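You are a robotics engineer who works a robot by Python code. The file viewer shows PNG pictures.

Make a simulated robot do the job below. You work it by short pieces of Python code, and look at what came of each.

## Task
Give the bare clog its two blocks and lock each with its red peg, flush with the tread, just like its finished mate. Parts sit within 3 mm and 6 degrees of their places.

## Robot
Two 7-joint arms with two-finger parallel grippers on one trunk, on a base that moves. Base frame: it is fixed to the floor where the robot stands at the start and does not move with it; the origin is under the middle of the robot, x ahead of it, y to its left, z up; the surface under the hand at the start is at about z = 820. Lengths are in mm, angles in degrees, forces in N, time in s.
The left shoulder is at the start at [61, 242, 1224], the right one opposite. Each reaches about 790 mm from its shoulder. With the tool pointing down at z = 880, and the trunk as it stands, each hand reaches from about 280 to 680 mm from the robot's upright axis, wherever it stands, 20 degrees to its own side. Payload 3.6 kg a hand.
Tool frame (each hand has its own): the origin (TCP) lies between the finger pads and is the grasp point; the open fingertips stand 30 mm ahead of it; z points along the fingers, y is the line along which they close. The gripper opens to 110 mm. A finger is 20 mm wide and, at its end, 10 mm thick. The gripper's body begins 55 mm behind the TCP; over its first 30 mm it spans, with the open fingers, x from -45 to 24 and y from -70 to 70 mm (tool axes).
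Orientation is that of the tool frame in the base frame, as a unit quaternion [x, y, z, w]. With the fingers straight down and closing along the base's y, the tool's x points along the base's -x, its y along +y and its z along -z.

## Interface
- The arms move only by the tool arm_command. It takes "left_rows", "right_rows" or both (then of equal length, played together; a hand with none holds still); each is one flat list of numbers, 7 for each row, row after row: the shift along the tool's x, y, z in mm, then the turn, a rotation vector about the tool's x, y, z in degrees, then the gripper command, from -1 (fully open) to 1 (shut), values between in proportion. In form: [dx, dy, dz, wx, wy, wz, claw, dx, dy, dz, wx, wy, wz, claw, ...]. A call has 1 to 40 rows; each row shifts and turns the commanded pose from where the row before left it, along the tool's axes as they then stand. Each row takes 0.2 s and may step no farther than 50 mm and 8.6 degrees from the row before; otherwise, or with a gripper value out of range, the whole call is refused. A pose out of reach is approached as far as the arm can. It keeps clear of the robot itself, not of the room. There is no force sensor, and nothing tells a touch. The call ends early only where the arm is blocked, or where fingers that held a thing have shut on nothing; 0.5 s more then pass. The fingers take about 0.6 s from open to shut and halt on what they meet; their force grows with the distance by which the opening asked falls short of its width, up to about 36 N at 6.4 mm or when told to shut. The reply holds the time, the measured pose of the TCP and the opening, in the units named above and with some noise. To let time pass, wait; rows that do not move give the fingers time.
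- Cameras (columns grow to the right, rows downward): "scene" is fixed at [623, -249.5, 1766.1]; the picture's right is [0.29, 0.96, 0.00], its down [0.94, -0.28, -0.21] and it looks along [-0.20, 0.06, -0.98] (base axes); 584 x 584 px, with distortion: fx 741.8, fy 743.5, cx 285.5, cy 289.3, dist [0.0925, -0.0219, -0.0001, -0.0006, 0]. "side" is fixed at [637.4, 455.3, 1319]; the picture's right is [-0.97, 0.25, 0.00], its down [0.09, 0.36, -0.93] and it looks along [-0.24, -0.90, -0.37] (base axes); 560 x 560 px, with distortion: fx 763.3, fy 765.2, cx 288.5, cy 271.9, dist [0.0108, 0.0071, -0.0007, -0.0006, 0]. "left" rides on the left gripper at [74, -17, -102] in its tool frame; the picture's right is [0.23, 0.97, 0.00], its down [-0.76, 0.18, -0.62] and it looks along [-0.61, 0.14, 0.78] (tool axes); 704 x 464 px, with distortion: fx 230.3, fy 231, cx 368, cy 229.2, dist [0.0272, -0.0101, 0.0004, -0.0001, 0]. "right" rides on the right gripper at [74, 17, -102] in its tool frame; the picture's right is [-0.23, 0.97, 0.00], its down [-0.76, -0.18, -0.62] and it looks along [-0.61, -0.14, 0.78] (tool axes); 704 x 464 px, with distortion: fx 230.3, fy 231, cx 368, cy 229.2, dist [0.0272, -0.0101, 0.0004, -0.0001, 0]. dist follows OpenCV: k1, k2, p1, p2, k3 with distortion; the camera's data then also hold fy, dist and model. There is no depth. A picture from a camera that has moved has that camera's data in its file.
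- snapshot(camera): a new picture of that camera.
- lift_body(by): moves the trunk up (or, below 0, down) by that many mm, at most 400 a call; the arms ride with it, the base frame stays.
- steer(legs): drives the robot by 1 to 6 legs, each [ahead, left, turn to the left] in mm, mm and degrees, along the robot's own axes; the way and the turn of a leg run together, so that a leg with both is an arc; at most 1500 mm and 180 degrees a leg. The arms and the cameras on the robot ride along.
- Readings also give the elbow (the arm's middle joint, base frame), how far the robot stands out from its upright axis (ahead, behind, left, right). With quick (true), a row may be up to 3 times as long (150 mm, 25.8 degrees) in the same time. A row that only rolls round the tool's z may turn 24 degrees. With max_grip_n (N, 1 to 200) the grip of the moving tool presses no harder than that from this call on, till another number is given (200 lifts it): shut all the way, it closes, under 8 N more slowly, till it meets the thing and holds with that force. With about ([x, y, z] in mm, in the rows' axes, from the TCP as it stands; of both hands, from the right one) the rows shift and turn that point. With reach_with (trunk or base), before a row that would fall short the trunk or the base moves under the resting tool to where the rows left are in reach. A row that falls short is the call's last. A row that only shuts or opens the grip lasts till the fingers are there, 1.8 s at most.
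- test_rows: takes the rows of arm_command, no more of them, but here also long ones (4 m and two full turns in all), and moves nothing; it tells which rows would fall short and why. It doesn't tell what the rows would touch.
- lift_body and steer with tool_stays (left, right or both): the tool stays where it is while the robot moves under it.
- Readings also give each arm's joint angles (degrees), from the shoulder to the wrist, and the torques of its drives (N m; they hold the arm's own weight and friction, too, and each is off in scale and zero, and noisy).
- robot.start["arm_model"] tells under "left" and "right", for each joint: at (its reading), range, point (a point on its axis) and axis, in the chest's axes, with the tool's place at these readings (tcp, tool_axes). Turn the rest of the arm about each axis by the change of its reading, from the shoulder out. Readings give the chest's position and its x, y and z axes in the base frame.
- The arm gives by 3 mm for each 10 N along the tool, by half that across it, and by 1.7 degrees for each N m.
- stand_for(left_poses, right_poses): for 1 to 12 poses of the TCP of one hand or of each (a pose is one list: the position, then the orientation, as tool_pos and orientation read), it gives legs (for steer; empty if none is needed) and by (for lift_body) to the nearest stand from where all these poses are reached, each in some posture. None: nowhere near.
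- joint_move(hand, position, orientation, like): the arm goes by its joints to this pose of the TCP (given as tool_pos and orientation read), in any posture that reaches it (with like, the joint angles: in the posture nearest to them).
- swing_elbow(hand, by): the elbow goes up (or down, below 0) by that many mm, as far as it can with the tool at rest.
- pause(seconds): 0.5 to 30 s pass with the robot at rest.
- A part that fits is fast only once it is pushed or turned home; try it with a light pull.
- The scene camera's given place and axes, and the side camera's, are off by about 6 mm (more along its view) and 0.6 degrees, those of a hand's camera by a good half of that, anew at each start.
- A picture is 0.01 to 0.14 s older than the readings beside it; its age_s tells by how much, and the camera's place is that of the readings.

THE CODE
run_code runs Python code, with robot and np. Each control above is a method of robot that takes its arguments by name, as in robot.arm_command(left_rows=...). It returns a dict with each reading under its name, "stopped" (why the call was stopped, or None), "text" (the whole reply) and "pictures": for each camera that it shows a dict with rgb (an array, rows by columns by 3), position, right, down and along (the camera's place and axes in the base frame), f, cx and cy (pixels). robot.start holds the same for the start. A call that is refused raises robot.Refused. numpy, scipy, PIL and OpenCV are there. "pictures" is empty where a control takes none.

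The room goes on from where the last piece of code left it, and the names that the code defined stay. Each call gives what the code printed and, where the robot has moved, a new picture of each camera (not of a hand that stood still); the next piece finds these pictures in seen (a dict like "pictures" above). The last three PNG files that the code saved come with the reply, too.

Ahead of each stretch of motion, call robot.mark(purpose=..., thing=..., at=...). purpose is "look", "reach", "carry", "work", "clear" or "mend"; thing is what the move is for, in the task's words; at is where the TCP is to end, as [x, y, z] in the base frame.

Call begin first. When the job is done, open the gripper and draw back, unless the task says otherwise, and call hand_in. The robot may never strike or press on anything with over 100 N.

Request:
begin()

```text
The code runs in /workdir/runs/start0.
t: 0.0
left_tool_pos: [344.0, -54.3, 1179.8]
left_orientation: [0.0, 1.0, 0.0, 0.0]
left_finger_gap: 109.9
left_joint angles: [127.2, 4.2, -93.5, 99.1, -91.5, 101.9, -119.2]
left_joint torques: [12.39, 3.33, 7.35, -3.73, 0.02, -0.15, -0.09]
left_elbow: [333.1, 236.7, 1381.7]
right_tool_pos: [370.8, -459.7, 1171.9]
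right_orientation: [-0.001, 1.0, -0.001, 0.0]
right_finger_gap: 109.9
right_joint angles: [94.9, 83.0, -61.9, 107.6, 163.9, -154.5, 91.9]
right_joint torques: [6.32, 0.32, 5.25, -0.24, -0.03, -0.03, -0.06]
right_elbow: [123.2, -546.5, 1236.3]
trunk travel left (down, up): [-340.0, 423.0]
robot x, y, heading: [2.0, -0.2, 0.1]
stands out: [418.0, 270.0, 304.0, 612.0]
chest position: [42.5, -0.2, 1226.1]
chest axes: [[0.9934, 0.0, -0.1145], [0.0, 1.0, 0.0002], [0.1145, -0.0002, 0.9934]]
at 0 s; pictures: scene, right, left, side
```

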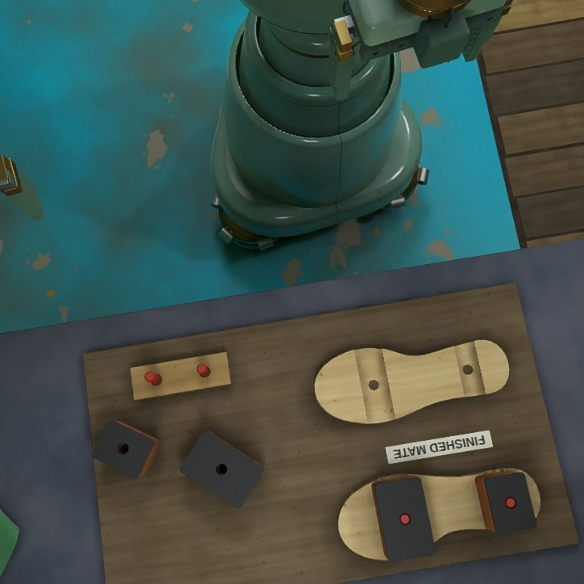

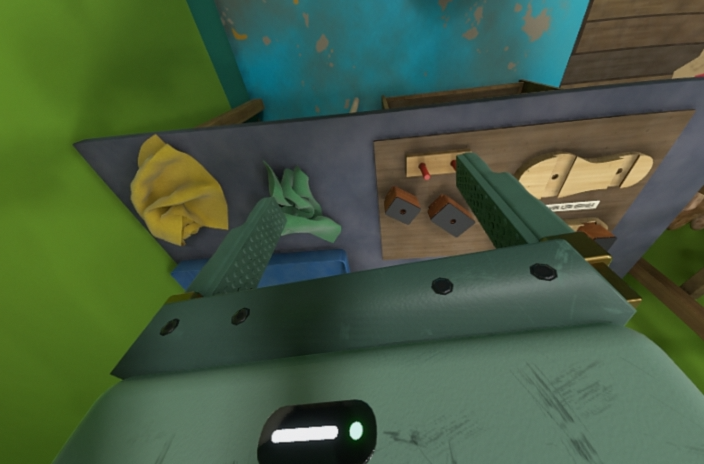

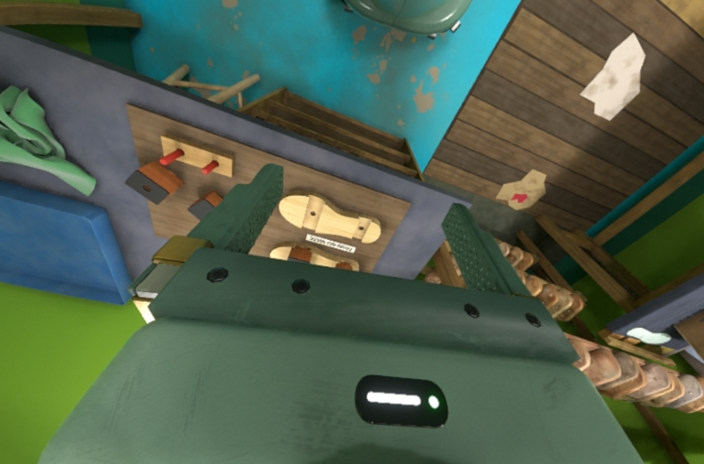

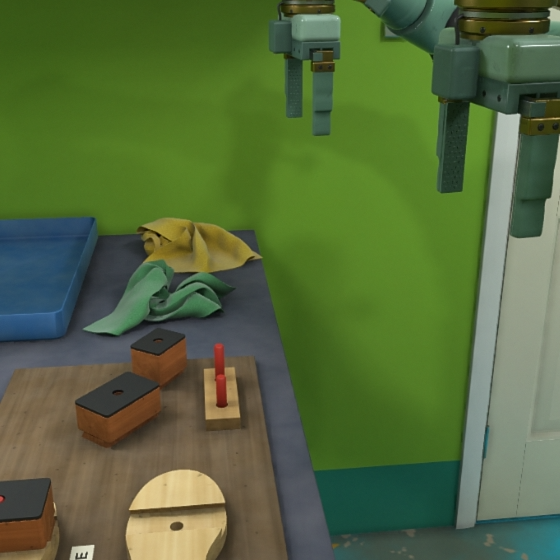

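```python
import cv2, json
from PIL import Image
print(robot.start.keys())
P=robot.start['pictures']
for k,v in P.items():
    print(k,{a:(b if a!='rgb' else b.shape) for a,b in v.items()})
print(robot.start['arm_model'])
def crop(img,x0,y0,x1,y1,s,name):
    im=cv2.resize(img[y0:y1,x0:x1],None,fx=s,fy=s,interpolation=cv2.INTER_CUBIC)
    Image.fromarray(im).save(name)
crop(P['scene']['rgb'],300,320,560,580,4,'a.png')
crop(P['scene']['rgb'],80,330,280,530,5,'b.png')
crop(P['side']['rgb'],0,310,280,560,4,'c.png')
```

```text
dict_keys(['stopped', 'text', 't', 'left_tool_pos', 'left_orientation', 'left_finger_gap', 'left_joint angles', 'left_joint torques', 'left_elbow', 'right_tool_pos', 'right_orientation', 'right_finger_gap', 'right_joint angles', 'right_joint torques', 'right_elbow', 'trunk travel left (down, up)', 'robot x, y, heading', 'stands out', 'chest position', 'chest axes', 'pictures', 'arm_model'])
scene {'position': array([ 623. , -249.5, 1766.1]), 'right': array([0.2871, 0.9579, 0.    ]), 'down': array([ 0.9365, -0.2807, -0.21  ]), 'along': array([-0.2011,  0.0603, -0.9777]), 'f': 741.8, 'cx': 285.5, 'cy': 289.3, 'fy': 743.5, 'dist': array([ 0.0925, -0.0219, -0.0001, -0.0006,  0.    ]), 'model': 'radial', 'age_s': 0.095, 'rgb': (584, 584, 3)}
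right {'position': array([ 295.9, -441.9, 1274.1]), 'right': array([ 0.2257,  0.9742, -0.0016]), 'down': array([ 0.762 , -0.1755,  0.6233]), 'along': array([ 0.607 , -0.142 , -0.7819]), 'f': 230.3, 'cx': 368.0, 'cy': 229.2, 'fy': 231.0, 'dist': array([ 0.0272, -0.0101,  0.0004, -0.0001,  0.    ]), 'model': 'radial', 'age_s': 0.107, 'rgb': (464, 704, 3)}
left {'position': array([ 269.9,  -72. , 1283.8]), 'right': array([-2.268e-01,  9.739e-01,  6.000e-04]), 'down': array([0.7614, 0.177 , 0.6237]), 'along': array([ 0.6073,  0.1419, -0.7816]), 'f': 230.3, 'cx': 368.0, 'cy': 229.2, 'fy': 231.0, 'dist': array([ 0.0272, -0.0101,  0.0004, -0.0001,  0.    ]), 'model': 'radial', 'age_s': 0.08, 'rgb': (464, 704, 3)}
side {'position': array([ 637.4,  455.3, 1319. ]), 'right': array([-0.9674,  0.2532,  0.    ]), 'down': array([ 0.0934,  0.357 , -0.9294]), 'along': array([-0.2353, -0.8991, -0.369 ]), 'f': 763.3, 'cx': 288.5, 'cy': 271.9, 'fy': 765.2, 'dist': array([ 0.0108,  0.0071, -0.0007, -0.0006,  0.    ]), 'model': 'radial', 'age_s': 0.102, 'rgb': (560, 560, 3)}
{'left': {'at': [127.23, 4.16, -93.46, 99.07, -91.51, 101.95, -119.18], 'range': [[-66.0, 170.0], [-23.0, 147.0], [-147.0, 147.0], [2.0, 144.0], [-164.0, 164.0], [-164.0, 164.0], [-172.0, 172.0]], 'point': [[19.4, 174.0, 0.2], [19.5, 242.0, 0.2], [93.8, 248.8, 56.7], [269.9, 235.6, 188.4], [290.2, 141.5, 196.7], [283.9, -53.3, 177.3], [290.2, -53.3, 122.6]], 'axis': [[0.0, -1.0, 0.0002], [-0.6054, 0.0002, 0.7959], [-0.7938, -0.0726, -0.6038], [0.6008, 0.0599, -0.7971], [0.0323, 0.9946, 0.099], [0.6938, 0.4223, 0.5833], [-0.1145, 0.0002, 0.9934]], 'slides': [False, False, False, False, False, False, False], 'tcp': [305.6, -53.3, -11.5], 'tool_axes': [[-0.9934, -0.0001, -0.1145], [-0.0001, 1.0, -0.0002], [0.1145, -0.0002,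 -0.9934]]}, 'right': {'at': [94.92, 82.98, -61.91, 107.58, 163.86, -154.46, 91.91], 'range': [[-66.0, 170.0], [-23.0, 147.0], [-147.0, 147.0], [2.0, 144.0], [-164.0, 164.0], [-164.0, 164.0], [-172.0, 172.0]], 'point': [[19.4, -173.4, 0.3], [19.4, -241.4, 0.3], [30.8, -334.3, 1.3], [81.6, -547.9, 19.5], [162.0, -537.5, 72.1], [310.1, -458.6, 173.2], [316.5, -458.8, 118.5]], 'axis': [[0.0, -1.0, 0.0002], [0.0861, -0.0002, -0.9963], [0.1216, -0.9925, 0.0108], [-0.5416, -0.0573, 0.8387], [0.7562, 0.4025, 0.5158], [0.9171, 0.0291, -0.3976], [0.1148, -0.002, -0.9934]], 'slides': [False, False, False, False, False, False, False], 'tcp': [332.0, -459.0, -15.6], 'tool_axes': [[-0.9934, -0.0014, -0.1148], [-0.0011, 1.0, -0.0021], [0.1148, -0.002, -0.9934]]}}
at 0 s; pictures: a.png, b.png, c.png
```

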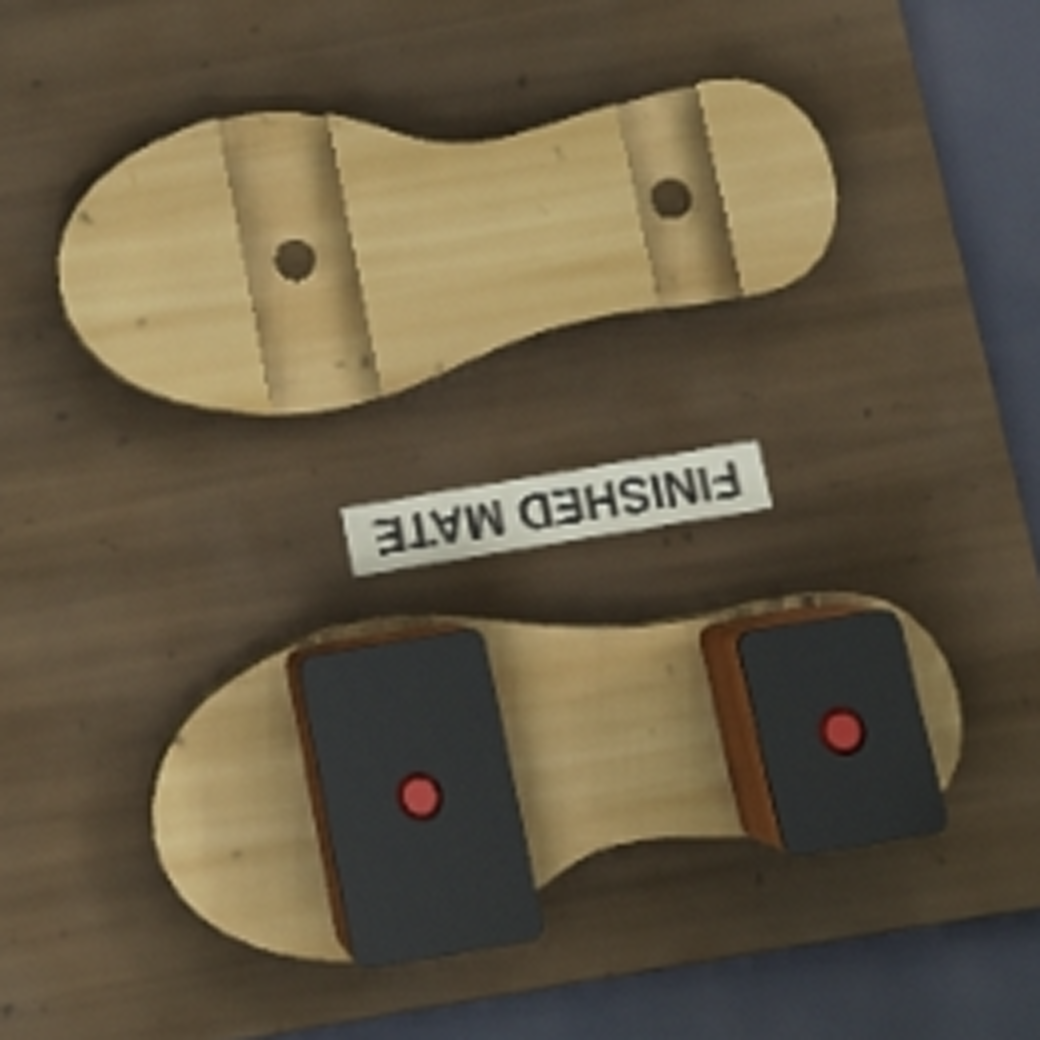

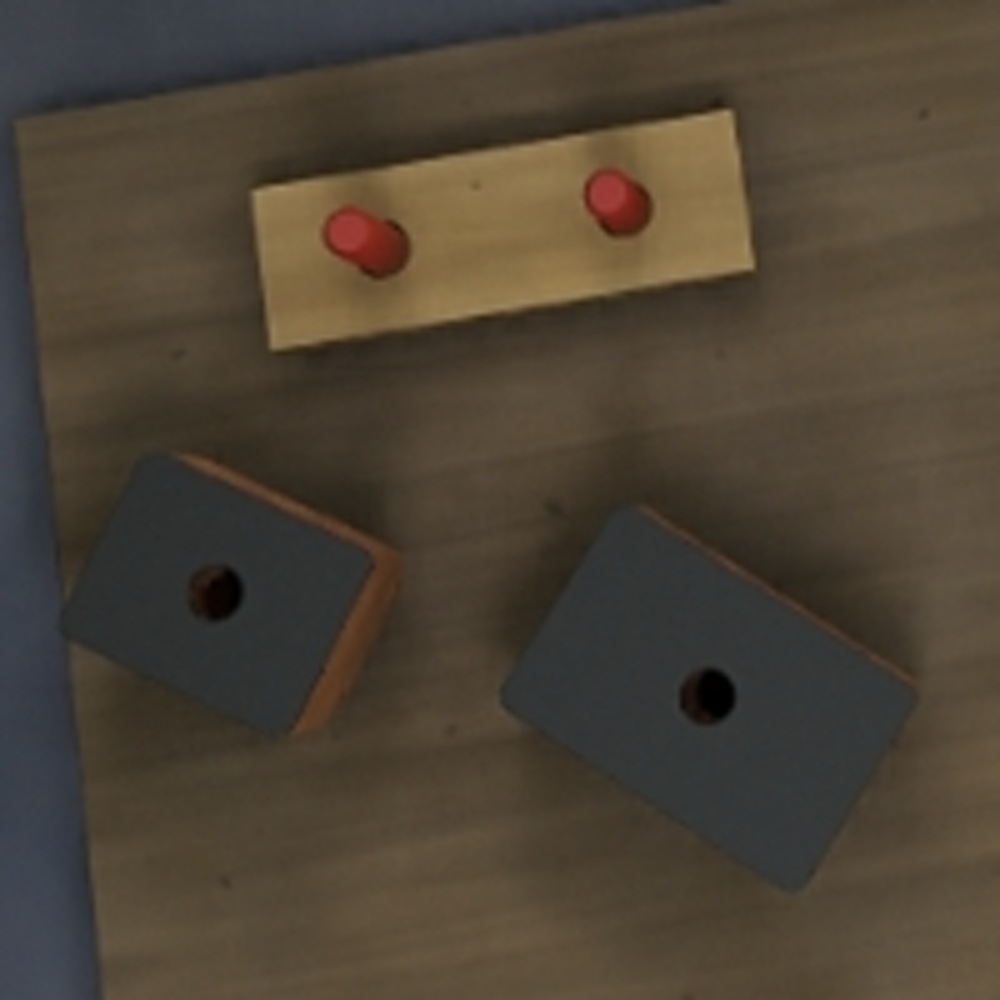

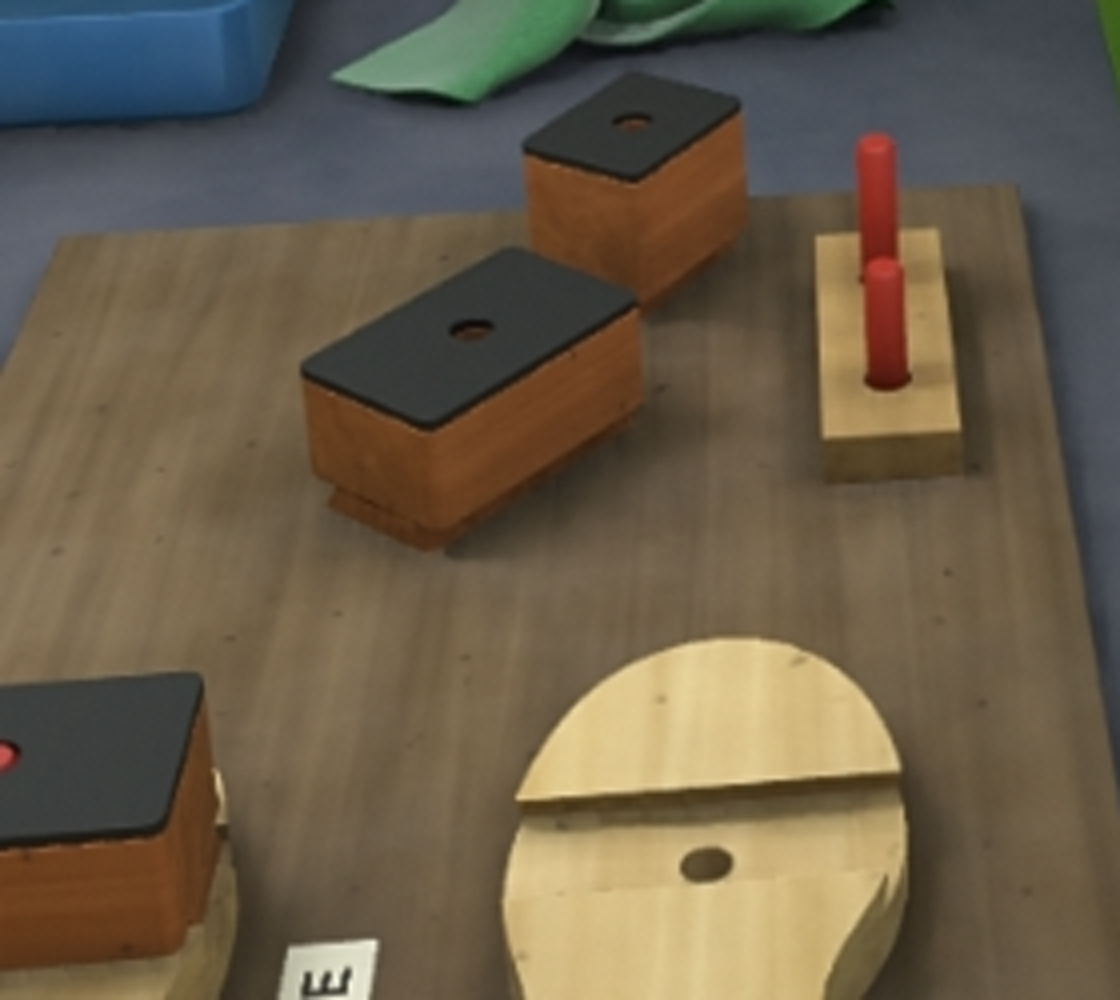

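```python
def snap(cam,n=8):
    acc=None;ps=[]
    for i in range(n):
        r=robot.snapshot(camera=cam)
        p=r['pictures'][cam]
        ps.append(p)
        acc=p['rgb'].astype(float) if acc is None else acc+p['rgb']
    q=dict(p); q['rgbf']=acc/n; q['rgb']=np.clip(acc/n+.5,0,255).astype(np.uint8)
    for k in ['position','right','down','along']:
        q[k]=np.mean([x[k] for x in ps],0)
    return q
r=robot.snapshot(camera='scene'); print(r['text'])
S0={c:snap(c,10) for c in ['scene','side','left','right']}
def crop(img,x0,y0,x1,y1,s,name,gam=1.0,grid=0):
    a=img[y0:y1,x0:x1].astype(np.float32)
    im=cv2.resize(a,None,fx=s,fy=s,interpolation=cv2.INTER_CUBIC)
    im=(np.clip(im/255,0,1)**gam*255).astype(np.uint8)
    im=np.ascontiguousarray(im)
    if grid:
        for x in range((x0//grid+1)*grid,x1,grid):
            X=int((x-x0+.5)*s); cv2.line(im,(X,0),(X,12),(255,255,255),1); cv2.putText(im,str(x),(X-14,26),0,.45,(255,255,255),1)
        for y in range((y0//grid+1)*grid,y1,grid):
            Y=int((y-y0+.5)*s); cv2.line(im,(0,Y),(12,Y),(255,255,255),1); cv2.putText(im,str(y),(14,Y+5),0,.45,(255,255,255),1)
    if name: Image.fromarray(im).save(name)
    return im
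crop(S0['left']['rgbf'],260,180,400,280,8,'a.png')
crop(S0['right']['rgbf'],370,130,670,260,4,'b.png')
crop(S0['side']['rgbf'],60,320,260,460,6,'c.png',0.7)
```

```text
taken
at 0 s; pictures: a.png, b.png, c.png
```

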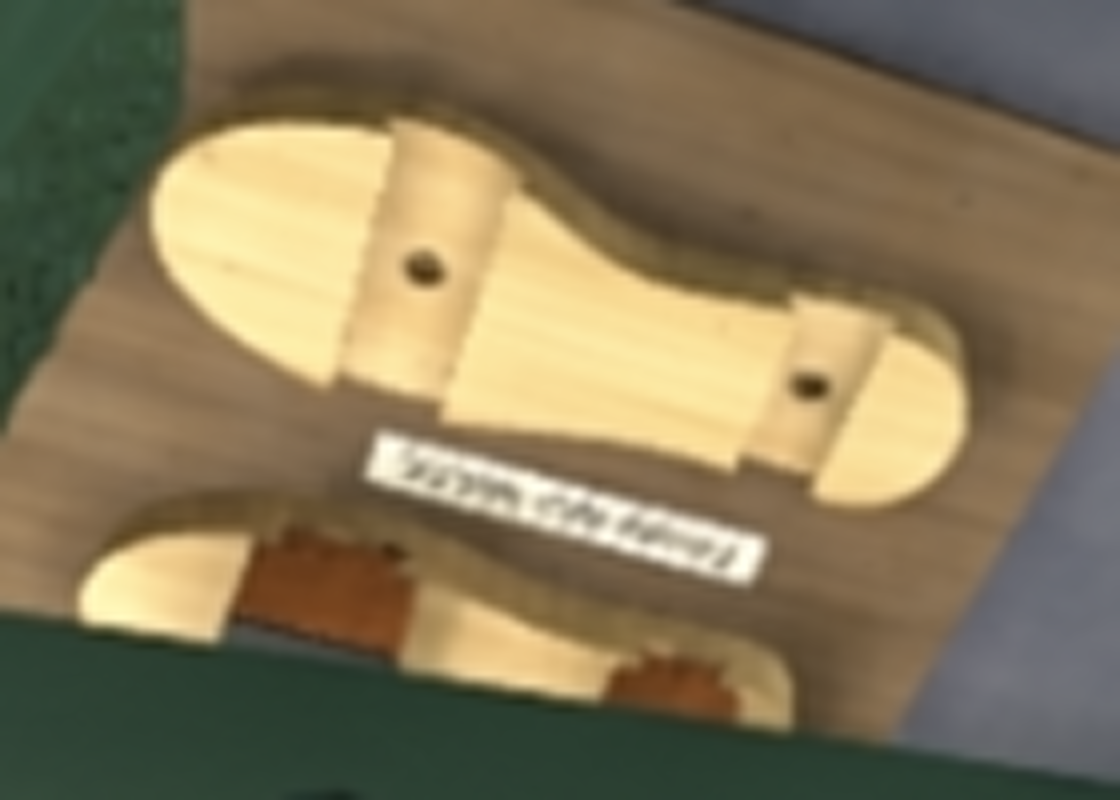

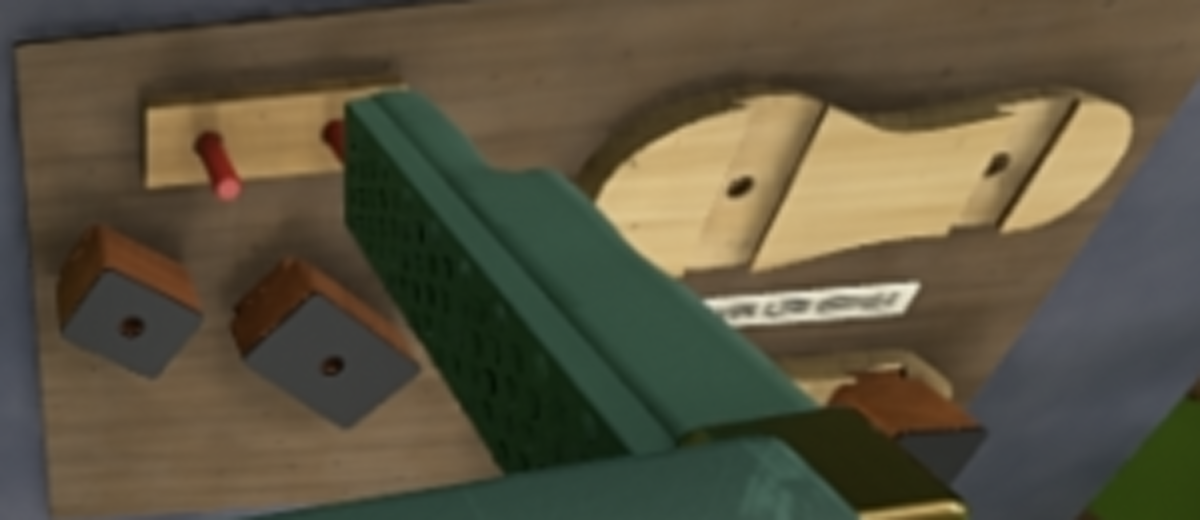

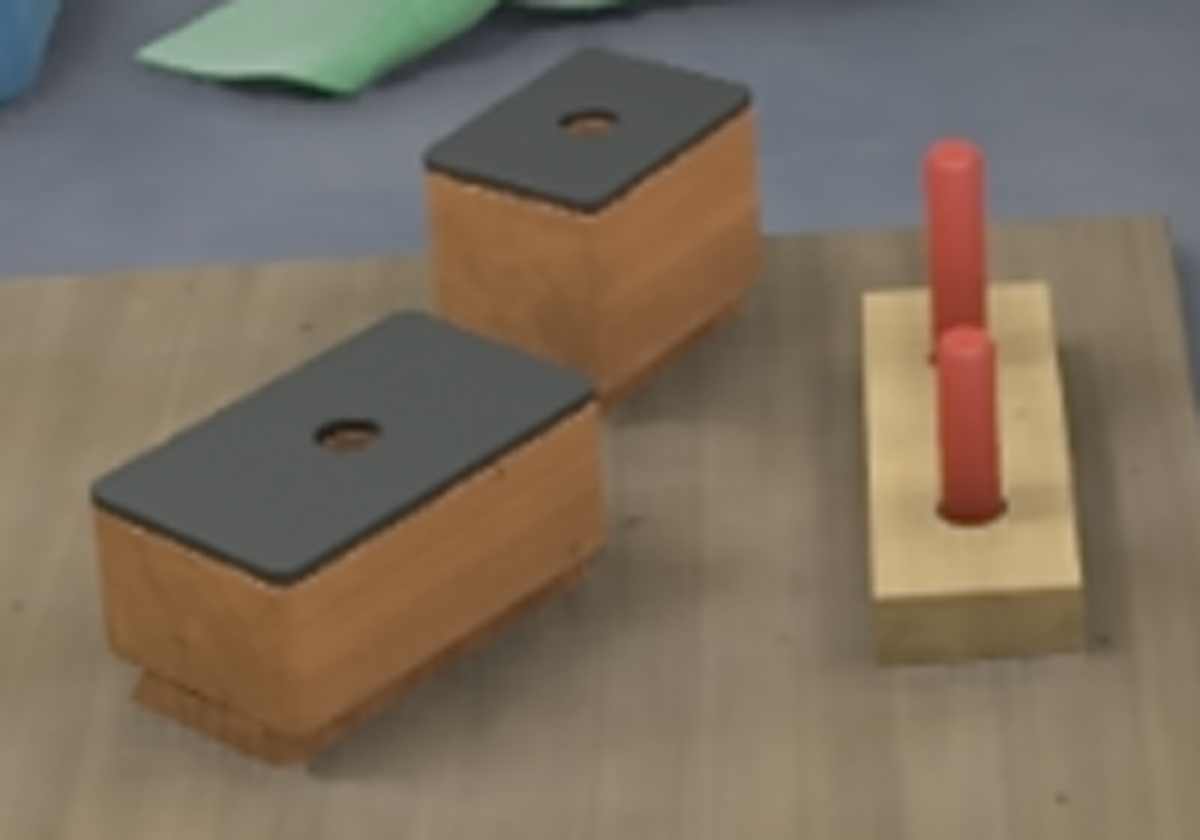

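```python
from scipy.spatial.transform import Rotation as Rot
from scipy.optimize import least_squares
np.set_printoptions(precision=2,suppress=True,linewidth=160)
def Kd(p): return np.array([[p['f'],0,p['cx']],[0,p['fy'],p['cy']],[0,0,1.]]),np.array(p['dist'],float)
def Rc(p):
    M=np.array([p['right'],p['down'],p['along']]).T
    u,s,vt=np.linalg.svd(M); return u@vt
def proj(p,X):
    X=np.atleast_2d(np.array(X,float)); c=(X-p['position'])@Rc(p)
    x=c[:,0]/c[:,2]; y=c[:,1]/c[:,2]; k1,k2,p1,p2,k3=p['dist']; r2=x*x+y*y
    d=1+k1*r2+k2*r2**2+k3*r2**3
    xd=x*d+2*p1*x*y+p2*(r2+2*x*x); yd=y*d+p1*(r2+2*y*y)+2*p2*x*y
    return np.c_[p['f']*xd+p['cx'],p['fy']*yd+p['cy']]
def ray(p,uv):
    K,d=Kd(p); uv=np.atleast_2d(np.array(uv,float))
    n=cv2.undistortPointsIter(uv.reshape(-1,1,2),K,d,None,None,(3,50,1e-9)).reshape(-1,2)
    v=np.c_[n,np.ones(len(n))]@Rc(p).T
    return v/np.linalg.norm(v,axis=1)[:,None]
def onz(p,uv,z):
    v=ray(p,uv); t=(z-p['position'][2])/v[:,2]; return p['position']+v*t[:,None]
def tri(obs):
    A=np.zeros((3,3));b=np.zeros(3)
    for p,uv in obs:
        v=ray(p,uv)[0]; M=np.eye(3)-np.outer(v,v); A+=M; b+=M@p['position']
    X=np.linalg.solve(A,b)
    return X,[proj(p,X)[0]-uv for p,uv in obs]
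crop(S0['scene']['rgbf'],80,330,280,530,6,'a.png',0.7,10)
crop(S0['scene']['rgbf'],305,325,525,435,6,'b.png',1,10)
crop(S0['left']['rgbf'],110,90,250,240,8,'c.png',0.8,10)
```

```text
at 0 s; pictures: a.png, b.png, c.png
```

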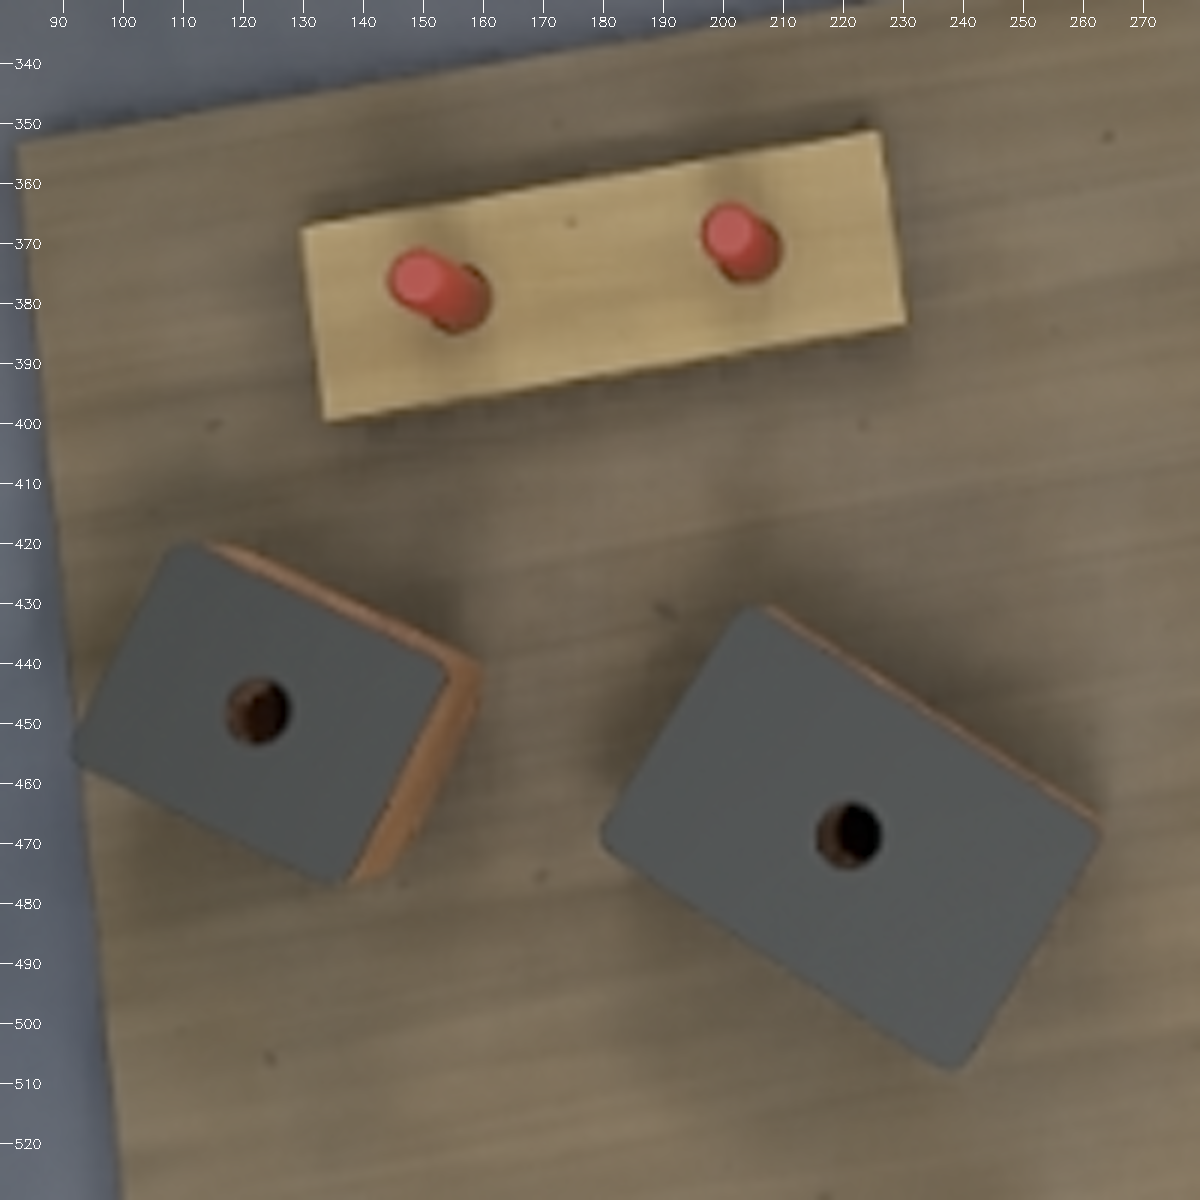

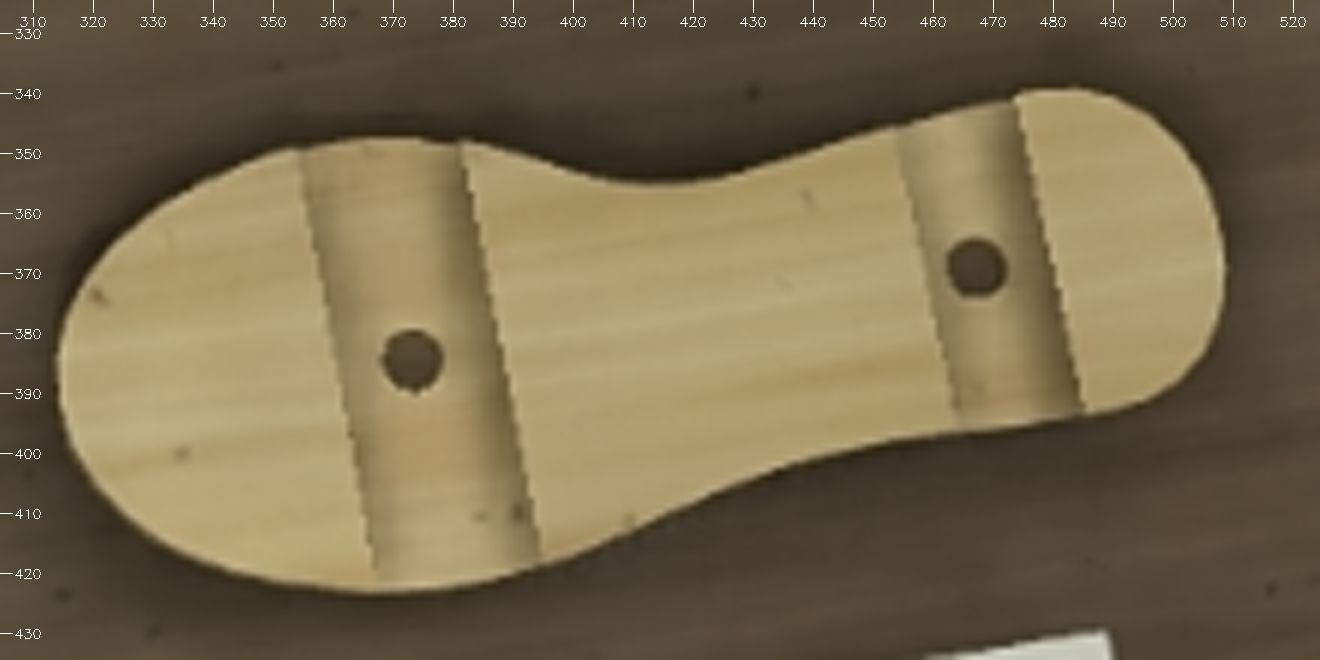

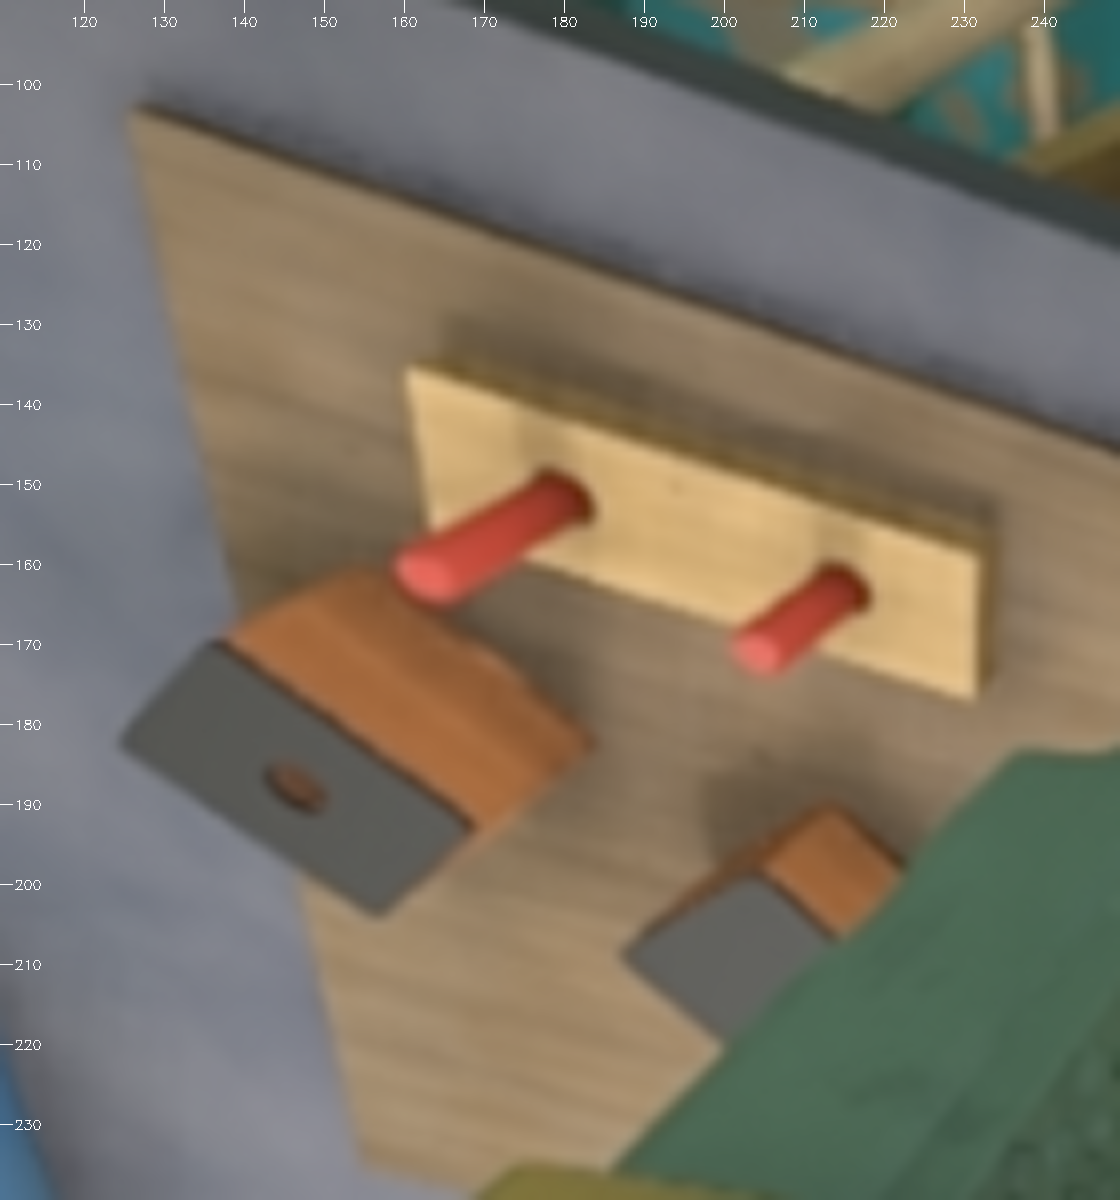

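```python
def cp(x0,y0,s): return lambda X,Y: np.array([x0+X/s-.5,y0+Y/s-.5])
sc1=cp(80,330,6); sd1=cp(60,320,6); l1=cp(110,90,8); r1=cp(370,130,4); sc2=cp(305,325,6); l2=cp(260,180,8); sd2=cp(0,310,4); sc3=cp(300,320,4)
OBS={
'Hh':dict(scene=sc1(259,711),side=sd1(590,123),left=l1(296,787),right=r1(132,326)),
'Fh':dict(scene=sc1(849,835),side=sd1(348,435),right=r1(332,365)),
'P1':dict(scene=sc1(417,277),side=sd1(954,152),left=l1(424,578),right=r1(228,188)),
'P2':dict(scene=sc1(729,229),side=sd1(966,338),left=l1(757,652)),
'A':dict(scene=sc1(301,229),side=sd1(1048,283),left=l1(405,367),right=r1(146,108)),
'B':dict(scene=sc1(879,129),side=sd1(1080,585),left=l1(980,555)),
'C':dict(scene=sc1(907,322),side=sd1(875,598),left=l1(975,699)),
'D':dict(scene=sc1(325,421),side=sd1(863,294),right=r1(147,188)),
'bc':dict(scene=sc1(17,146),side=sd1(1163,214),left=l1(130,110),right=r1(15,45)),
'CF':dict(scene=sc2(412,360),left=l2(424,268),right=r1(740,186),side=sd2(706,864)),
'CH':dict(scene=sc2(976,267),left=l2(809,385),right=r1(997,164)),
'gF1':dict(scene=sc2(298,149),side=sd2(901,772),left=l2(393,138)),
'gF2':dict(scene=sc2(379,594),side=sd2(517,801),left=l2(331,388)),
'gF3':dict(scene=sc2(461,140),left=l2(520,193),right=r1(829,106)),
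'gF4':dict(scene=sc2(542,565),left=l2(441,420),right=r1(750,271)),
'gH3':dict(scene=sc2(1014,95),left=l2(890,334),right=r1(1081,100)),
'gH4':dict(scene=sc2(1086,414),left=l2(812,494),right=r1(1001,231)),
}
for k,o in OBS.items():
    X,e=tri([(S0[c],uv) for c,uv in o.items()]); print(k,X,np.array(e).ravel())
def adj(p,d):
    q=dict(p); R=Rot.from_rotvec(np.radians(d[3:6])).as_matrix()@Rc(p)
    q['position']=p['position']+d[:3]; q['right'],q['down'],q['along']=R.T; return q
cams=['scene','side','left','right']; names=list(OBS)
X0=np.array([tri([(S0[c],uv) for c,uv in OBS[k].items()])[0] for k in names])
def res(x):
    r=[];C={c:adj(S0[c],x[6*i:6*i+6]) for i,c in enumerate(cams)}
    X=x[24:].reshape(-1,3)
    for j,k in enumerate(names):
        for c,uv in OBS[k].items(): r+=list((proj(C[c],X[j])[0]-uv)/0.3)
    for i,c in enumerate(cams):
        s=1 if i<2 else .55
        r+=list(x[6*i:6*i+3]/(4*s))+list(x[6*i+3:6*i+6]/(.4*s))
    return np.array(r)
sol=least_squares(res,np.r_[np.zeros(24),X0.ravel()])
print(sol.x[:24].reshape(4,6),np.sqrt(np.mean(sol.fun**2)))
PT=dict(zip(names,sol.x[24:].reshape(-1,3)))
for k in PT: print(k,PT[k])
C0={c:adj(S0[c],sol.x[6*i:6*i+6]) for i,c in enumerate(cams)}
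```

```text
Hh [ 572.76 -431.58  882.15] [-0.91  6.08  3.6  -2.59  1.91 -2.49  1.15  1.02]
Fh [ 627.98 -329.49  869.63] [-0.01  5.69  5.19 -0.39  0.74 -0.23]
P1 [ 502.91 -380.19  891.37] [-0.07  6.1   3.91 -2.47  1.21 -3.17  1.13  1.69]
P2 [ 511.53 -318.69  884.41] [ 1.46  6.43  4.05 -3.87  1.54 -1.73]
A [ 479.04 -407.92  842.62] [-0.34  5.56  3.88 -2.1   0.96 -3.17  1.11  2.03]
B [ 496.06 -286.4   846.16] [ 1.69  6.6   4.41 -3.82  1.15 -1.68]
C [ 535.3  -291.61  846.71] [ 1.53  6.19  3.85 -4.06  1.46 -1.7 ]
D [ 517.43 -412.82  840.21] [-0.27  5.02  4.78 -0.41  0.58  0.09]
bc [ 441.84 -463.41  825.37] [-0.49  5.3   3.72 -1.58  0.13 -3.44  1.39  2.19]
CF [ 587.15 -124.72  842.7 ] [ 0.87  6.61  1.72 -2.52  0.31  2.03  6.56 -4.19]
CH [596.3  -12.06 853.27] [-1.89  2.31  0.63 -2.42  2.79  1.99]
gF1 [ 540.94 -134.57  853.63] [ 1.53  7.04  4.65 -5.69  1.83 -1.89]
gF2 [ 629.87 -146.15  854.32] [ 1.72  6.48  4.47 -5.63  1.71 -1.73]
gF3 [ 543.34 -103.81  859.79] [-0.65  2.64 -0.12 -3.46  3.1   2.21]
gF4 [ 627.9  -116.32  860.66] [-1.65  2.32  0.34 -2.44  2.59  1.74]
gH3 [566.05   5.19 860.72] [-1.82  2.49  0.68 -3.    3.22  2.55]
gH4 [630.31  -3.64 862.02] [-2.07  2.41  0.64 -2.35  2.93  1.96]
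[[ 2.2  -2.49  1.29 -0.22 -0.3  -0.62]
 [-3.75  0.75  6.06 -0.11 -0.1  -0.19]
 [-3.79 -0.87  0.08 -0.21  0.36  0.19]
 [ 4.26  1.4  -2.3  -0.06 -0.15 -0.31]] 0.6325338277962659
Hh [ 571.35 -434.16  885.64]
Fh [ 628.02 -333.52  875.36]
P1 [ 501.82 -382.59  894.77]
P2 [ 509.87 -323.12  884.7 ]
A [ 478.08 -409.98  846.45]
B [ 494.5  -290.91  846.02]
C [ 533.86 -296.48  846.26]
D [ 517.63 -414.88  847.  ]
bc [ 440.89 -464.54  829.99]
CF [ 587.92 -128.88  842.95]
CH [603.56 -12.05 843.47]
gF1 [ 540.09 -138.75  851.75]
gF2 [ 629.7  -151.4   852.16]
gF3 [ 548.6  -105.67  851.77]
gF4 [ 634.42 -118.36  852.51]
gH3 [572.95   5.76 850.49]
gH4 [638.12  -3.62 852.13]
at 0 s; pictures: none, as the robot has not moved
```

```python
def rect(p,c,z,ang,w,h,s,gam=1,grid=10):
    # image: right = local y, down = local x ; local x = heading ang
    a=np.radians(ang); ex=np.array([np.cos(a),np.sin(a),0]); ey=np.array([-np.sin(a),np.cos(a),0])
    return rectg(p,np.array([c[0],c[1],z]),ey,ex,w,h,s,gam,grid)
def rectg(p,o,eu,ev,w,h,s,gam=1,grid=10):
    U,V=np.meshgrid((np.arange(int(w*s))+.5)/s-w/2,(np.arange(int(h*s))+.5)/s-h/2)
    X=o+U.reshape(-1,1)*eu+V.reshape(-1,1)*ev
    uv=proj(p,X).astype(np.float32).reshape(U.shape+(2,))
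    im=cv2.remap(p.get('rgbf',p['rgb']).astype(np.float32),uv[...,0],uv[...,1],cv2.INTER_CUBIC)
    im=np.ascontiguousarray((np.clip(im/255,0,1)**gam*255).astype(np.uint8))
    if grid:
        for u in range(-int(w/2//grid)*grid,int(w/2),grid):
            X=int((u+w/2)*s); cv2.line(im,(X,0),(X,10),(255,255,255),1); cv2.putText(im,str(u),(X-10,22),0,.4,(255,255,255),1)
        for v in range(-int(h/2//grid)*grid,int(h/2),grid):
            Y=int((v+h/2)*s); cv2.line(im,(0,Y),(10,Y),(255,255,255),1); cv2.putText(im,str(v),(12,Y+4),0,.4,(255,255,255),1)
    return im
def save(im,n): Image.fromarray(im).save(n)
a=rect(C0['scene'],PT['Fh'],875.4,40,100,110,6,.7); b=rect(C0['scene'],PT['Hh'],885.6,46,100,110,6,.7)
save(np.hstack([a,b]),'a.png')
cm=(PT['CF']+PT['CH'])/2
save(rect(C0['scene'],cm,852,-8,280,120,5),'b.png')
MF=onz(C0['scene'],sc3(419,796),888.5)[0]; MH=onz(C0['scene'],sc3(843,731),898.5)[0]; print(MF,MH,np.linalg.norm((MF-MH)[:2]),np.linalg.norm(PT['CF']-PT['CH']))
a=rect(C0['scene'],MF,888.5,-8,100,110,6,.7); b=rect(C0['scene'],MH,898.5,-8,100,110,6,.7)
save(np.hstack([a,b]),'c.png')
```

```text
[ 740.78 -149.93  888.5 ] [757.04 -32.95 898.5 ] 118.09849889784594 117.8721189009465
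at 0 s; pictures: a.png, b.png, c.png
```

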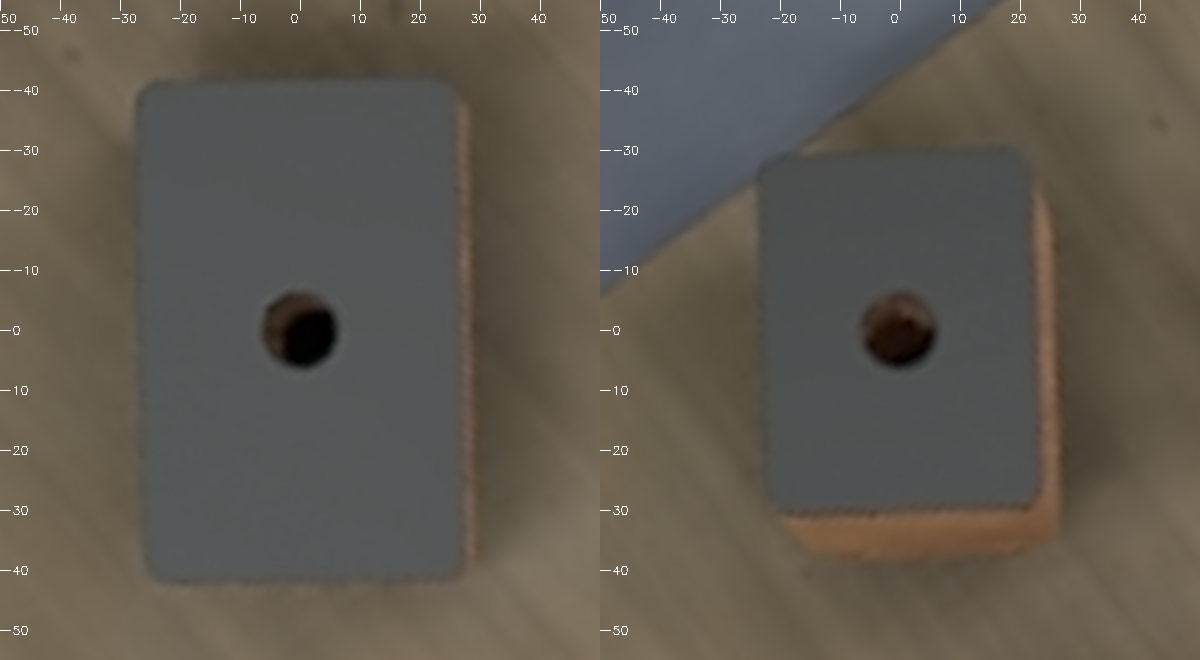

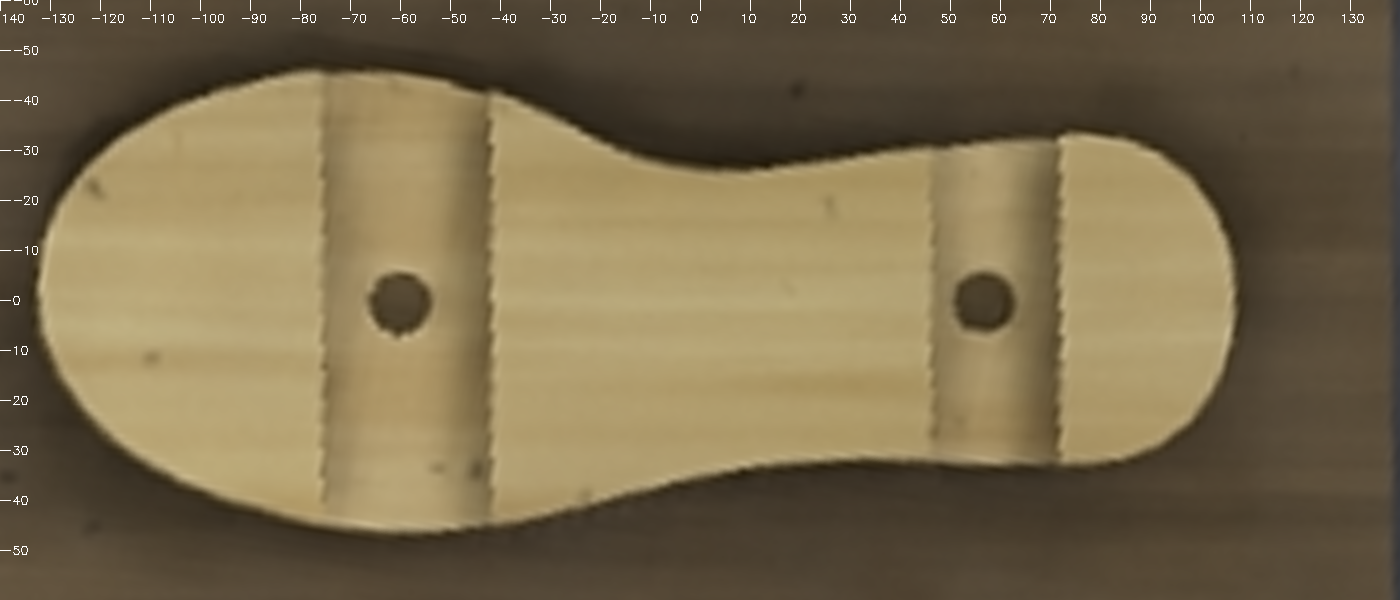

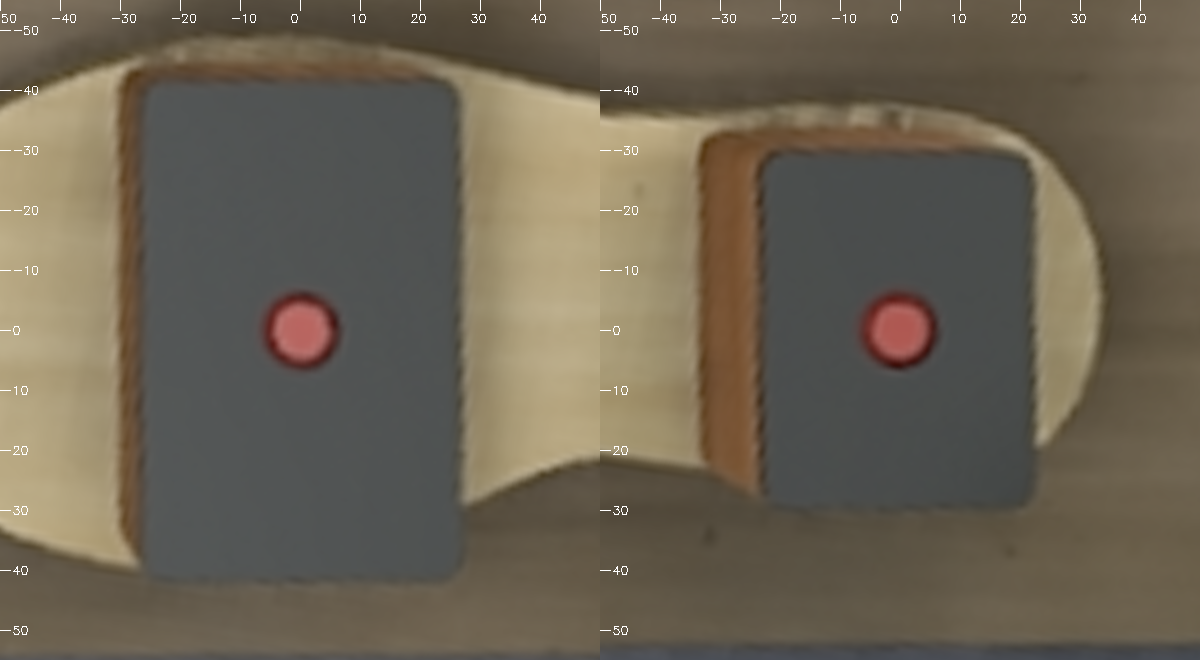

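```python
for i in range(4):
    r=robot.snapshot(camera='right'); p=r['pictures']['right']; print(r.keys() if i==0 else '',p['position'],np.round(p['along']*100,2))
def Rt(yaw,pitch=0,roll=0):
    return Rot.from_euler('z',yaw,degrees=True)*Rot.from_euler('y',pitch,degrees=True)*Rot.from_euler('x',roll,degrees=True)*Rot.from_quat([0,1,0,0])
CMD={h:[np.array(robot.start[h+'_tool_pos'],float),Rot.from_quat(robot.start[h+'_orientation']),-1.0] for h in ['left','right']}
def claw(gap): return float(np.clip(1-2*gap/110,-1,1))
def rows_from(poses,start):
    p,R=start[0],start[1]; rows=[]
    for q,Q,g in poses:
        rows+=list(R.inv().apply(q-p))+list(np.degrees((R.inv()*Q).as_rotvec()))+[g]; p,R=q,Q
    return [float(x) for x in rows]
ps=[([628,-333.5,960],41),([628,-333.5,876],41),([628,-333.5,920],41),([490,-115,900],-8),([588,-129,890],-8),([588,-129,960],-8),([571,-434,960],48),([571,-434,886],48),([571,-434,980],48),([530,-2,980],-8),([530,-2,900],-8),([603,-12,900],-8),([603,-12,990],-8)]
r=robot.test_rows(right_rows=rows_from([(np.array(a,float),Rt(b),-1) for a,b in ps],CMD['right'])); print(r['text'])
```

```text
dict_keys(['stopped', 'text', 'taken', 'pictures']) [ 295.9 -441.9 1274.1] [ 60.7  -14.2  -78.19]
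 [ 295.9 -441.9 1274.1] [ 60.7  -14.2  -78.19]
 [ 295.9 -441.9 1274.1] [ 60.7  -14.2  -78.19]
 [ 295.9 -441.9 1274.1] [ 60.7  -14.2  -78.19]
right hand would fall short: row 12, 13 (row 12: the arm would meet the other arm; short by 12.0 mm and 0.0 degrees; another posture of the arm reaches the last pose; with reach_with the robot looks for a place from which the rows are in reach)
at 0 s; pictures: scene, side
```

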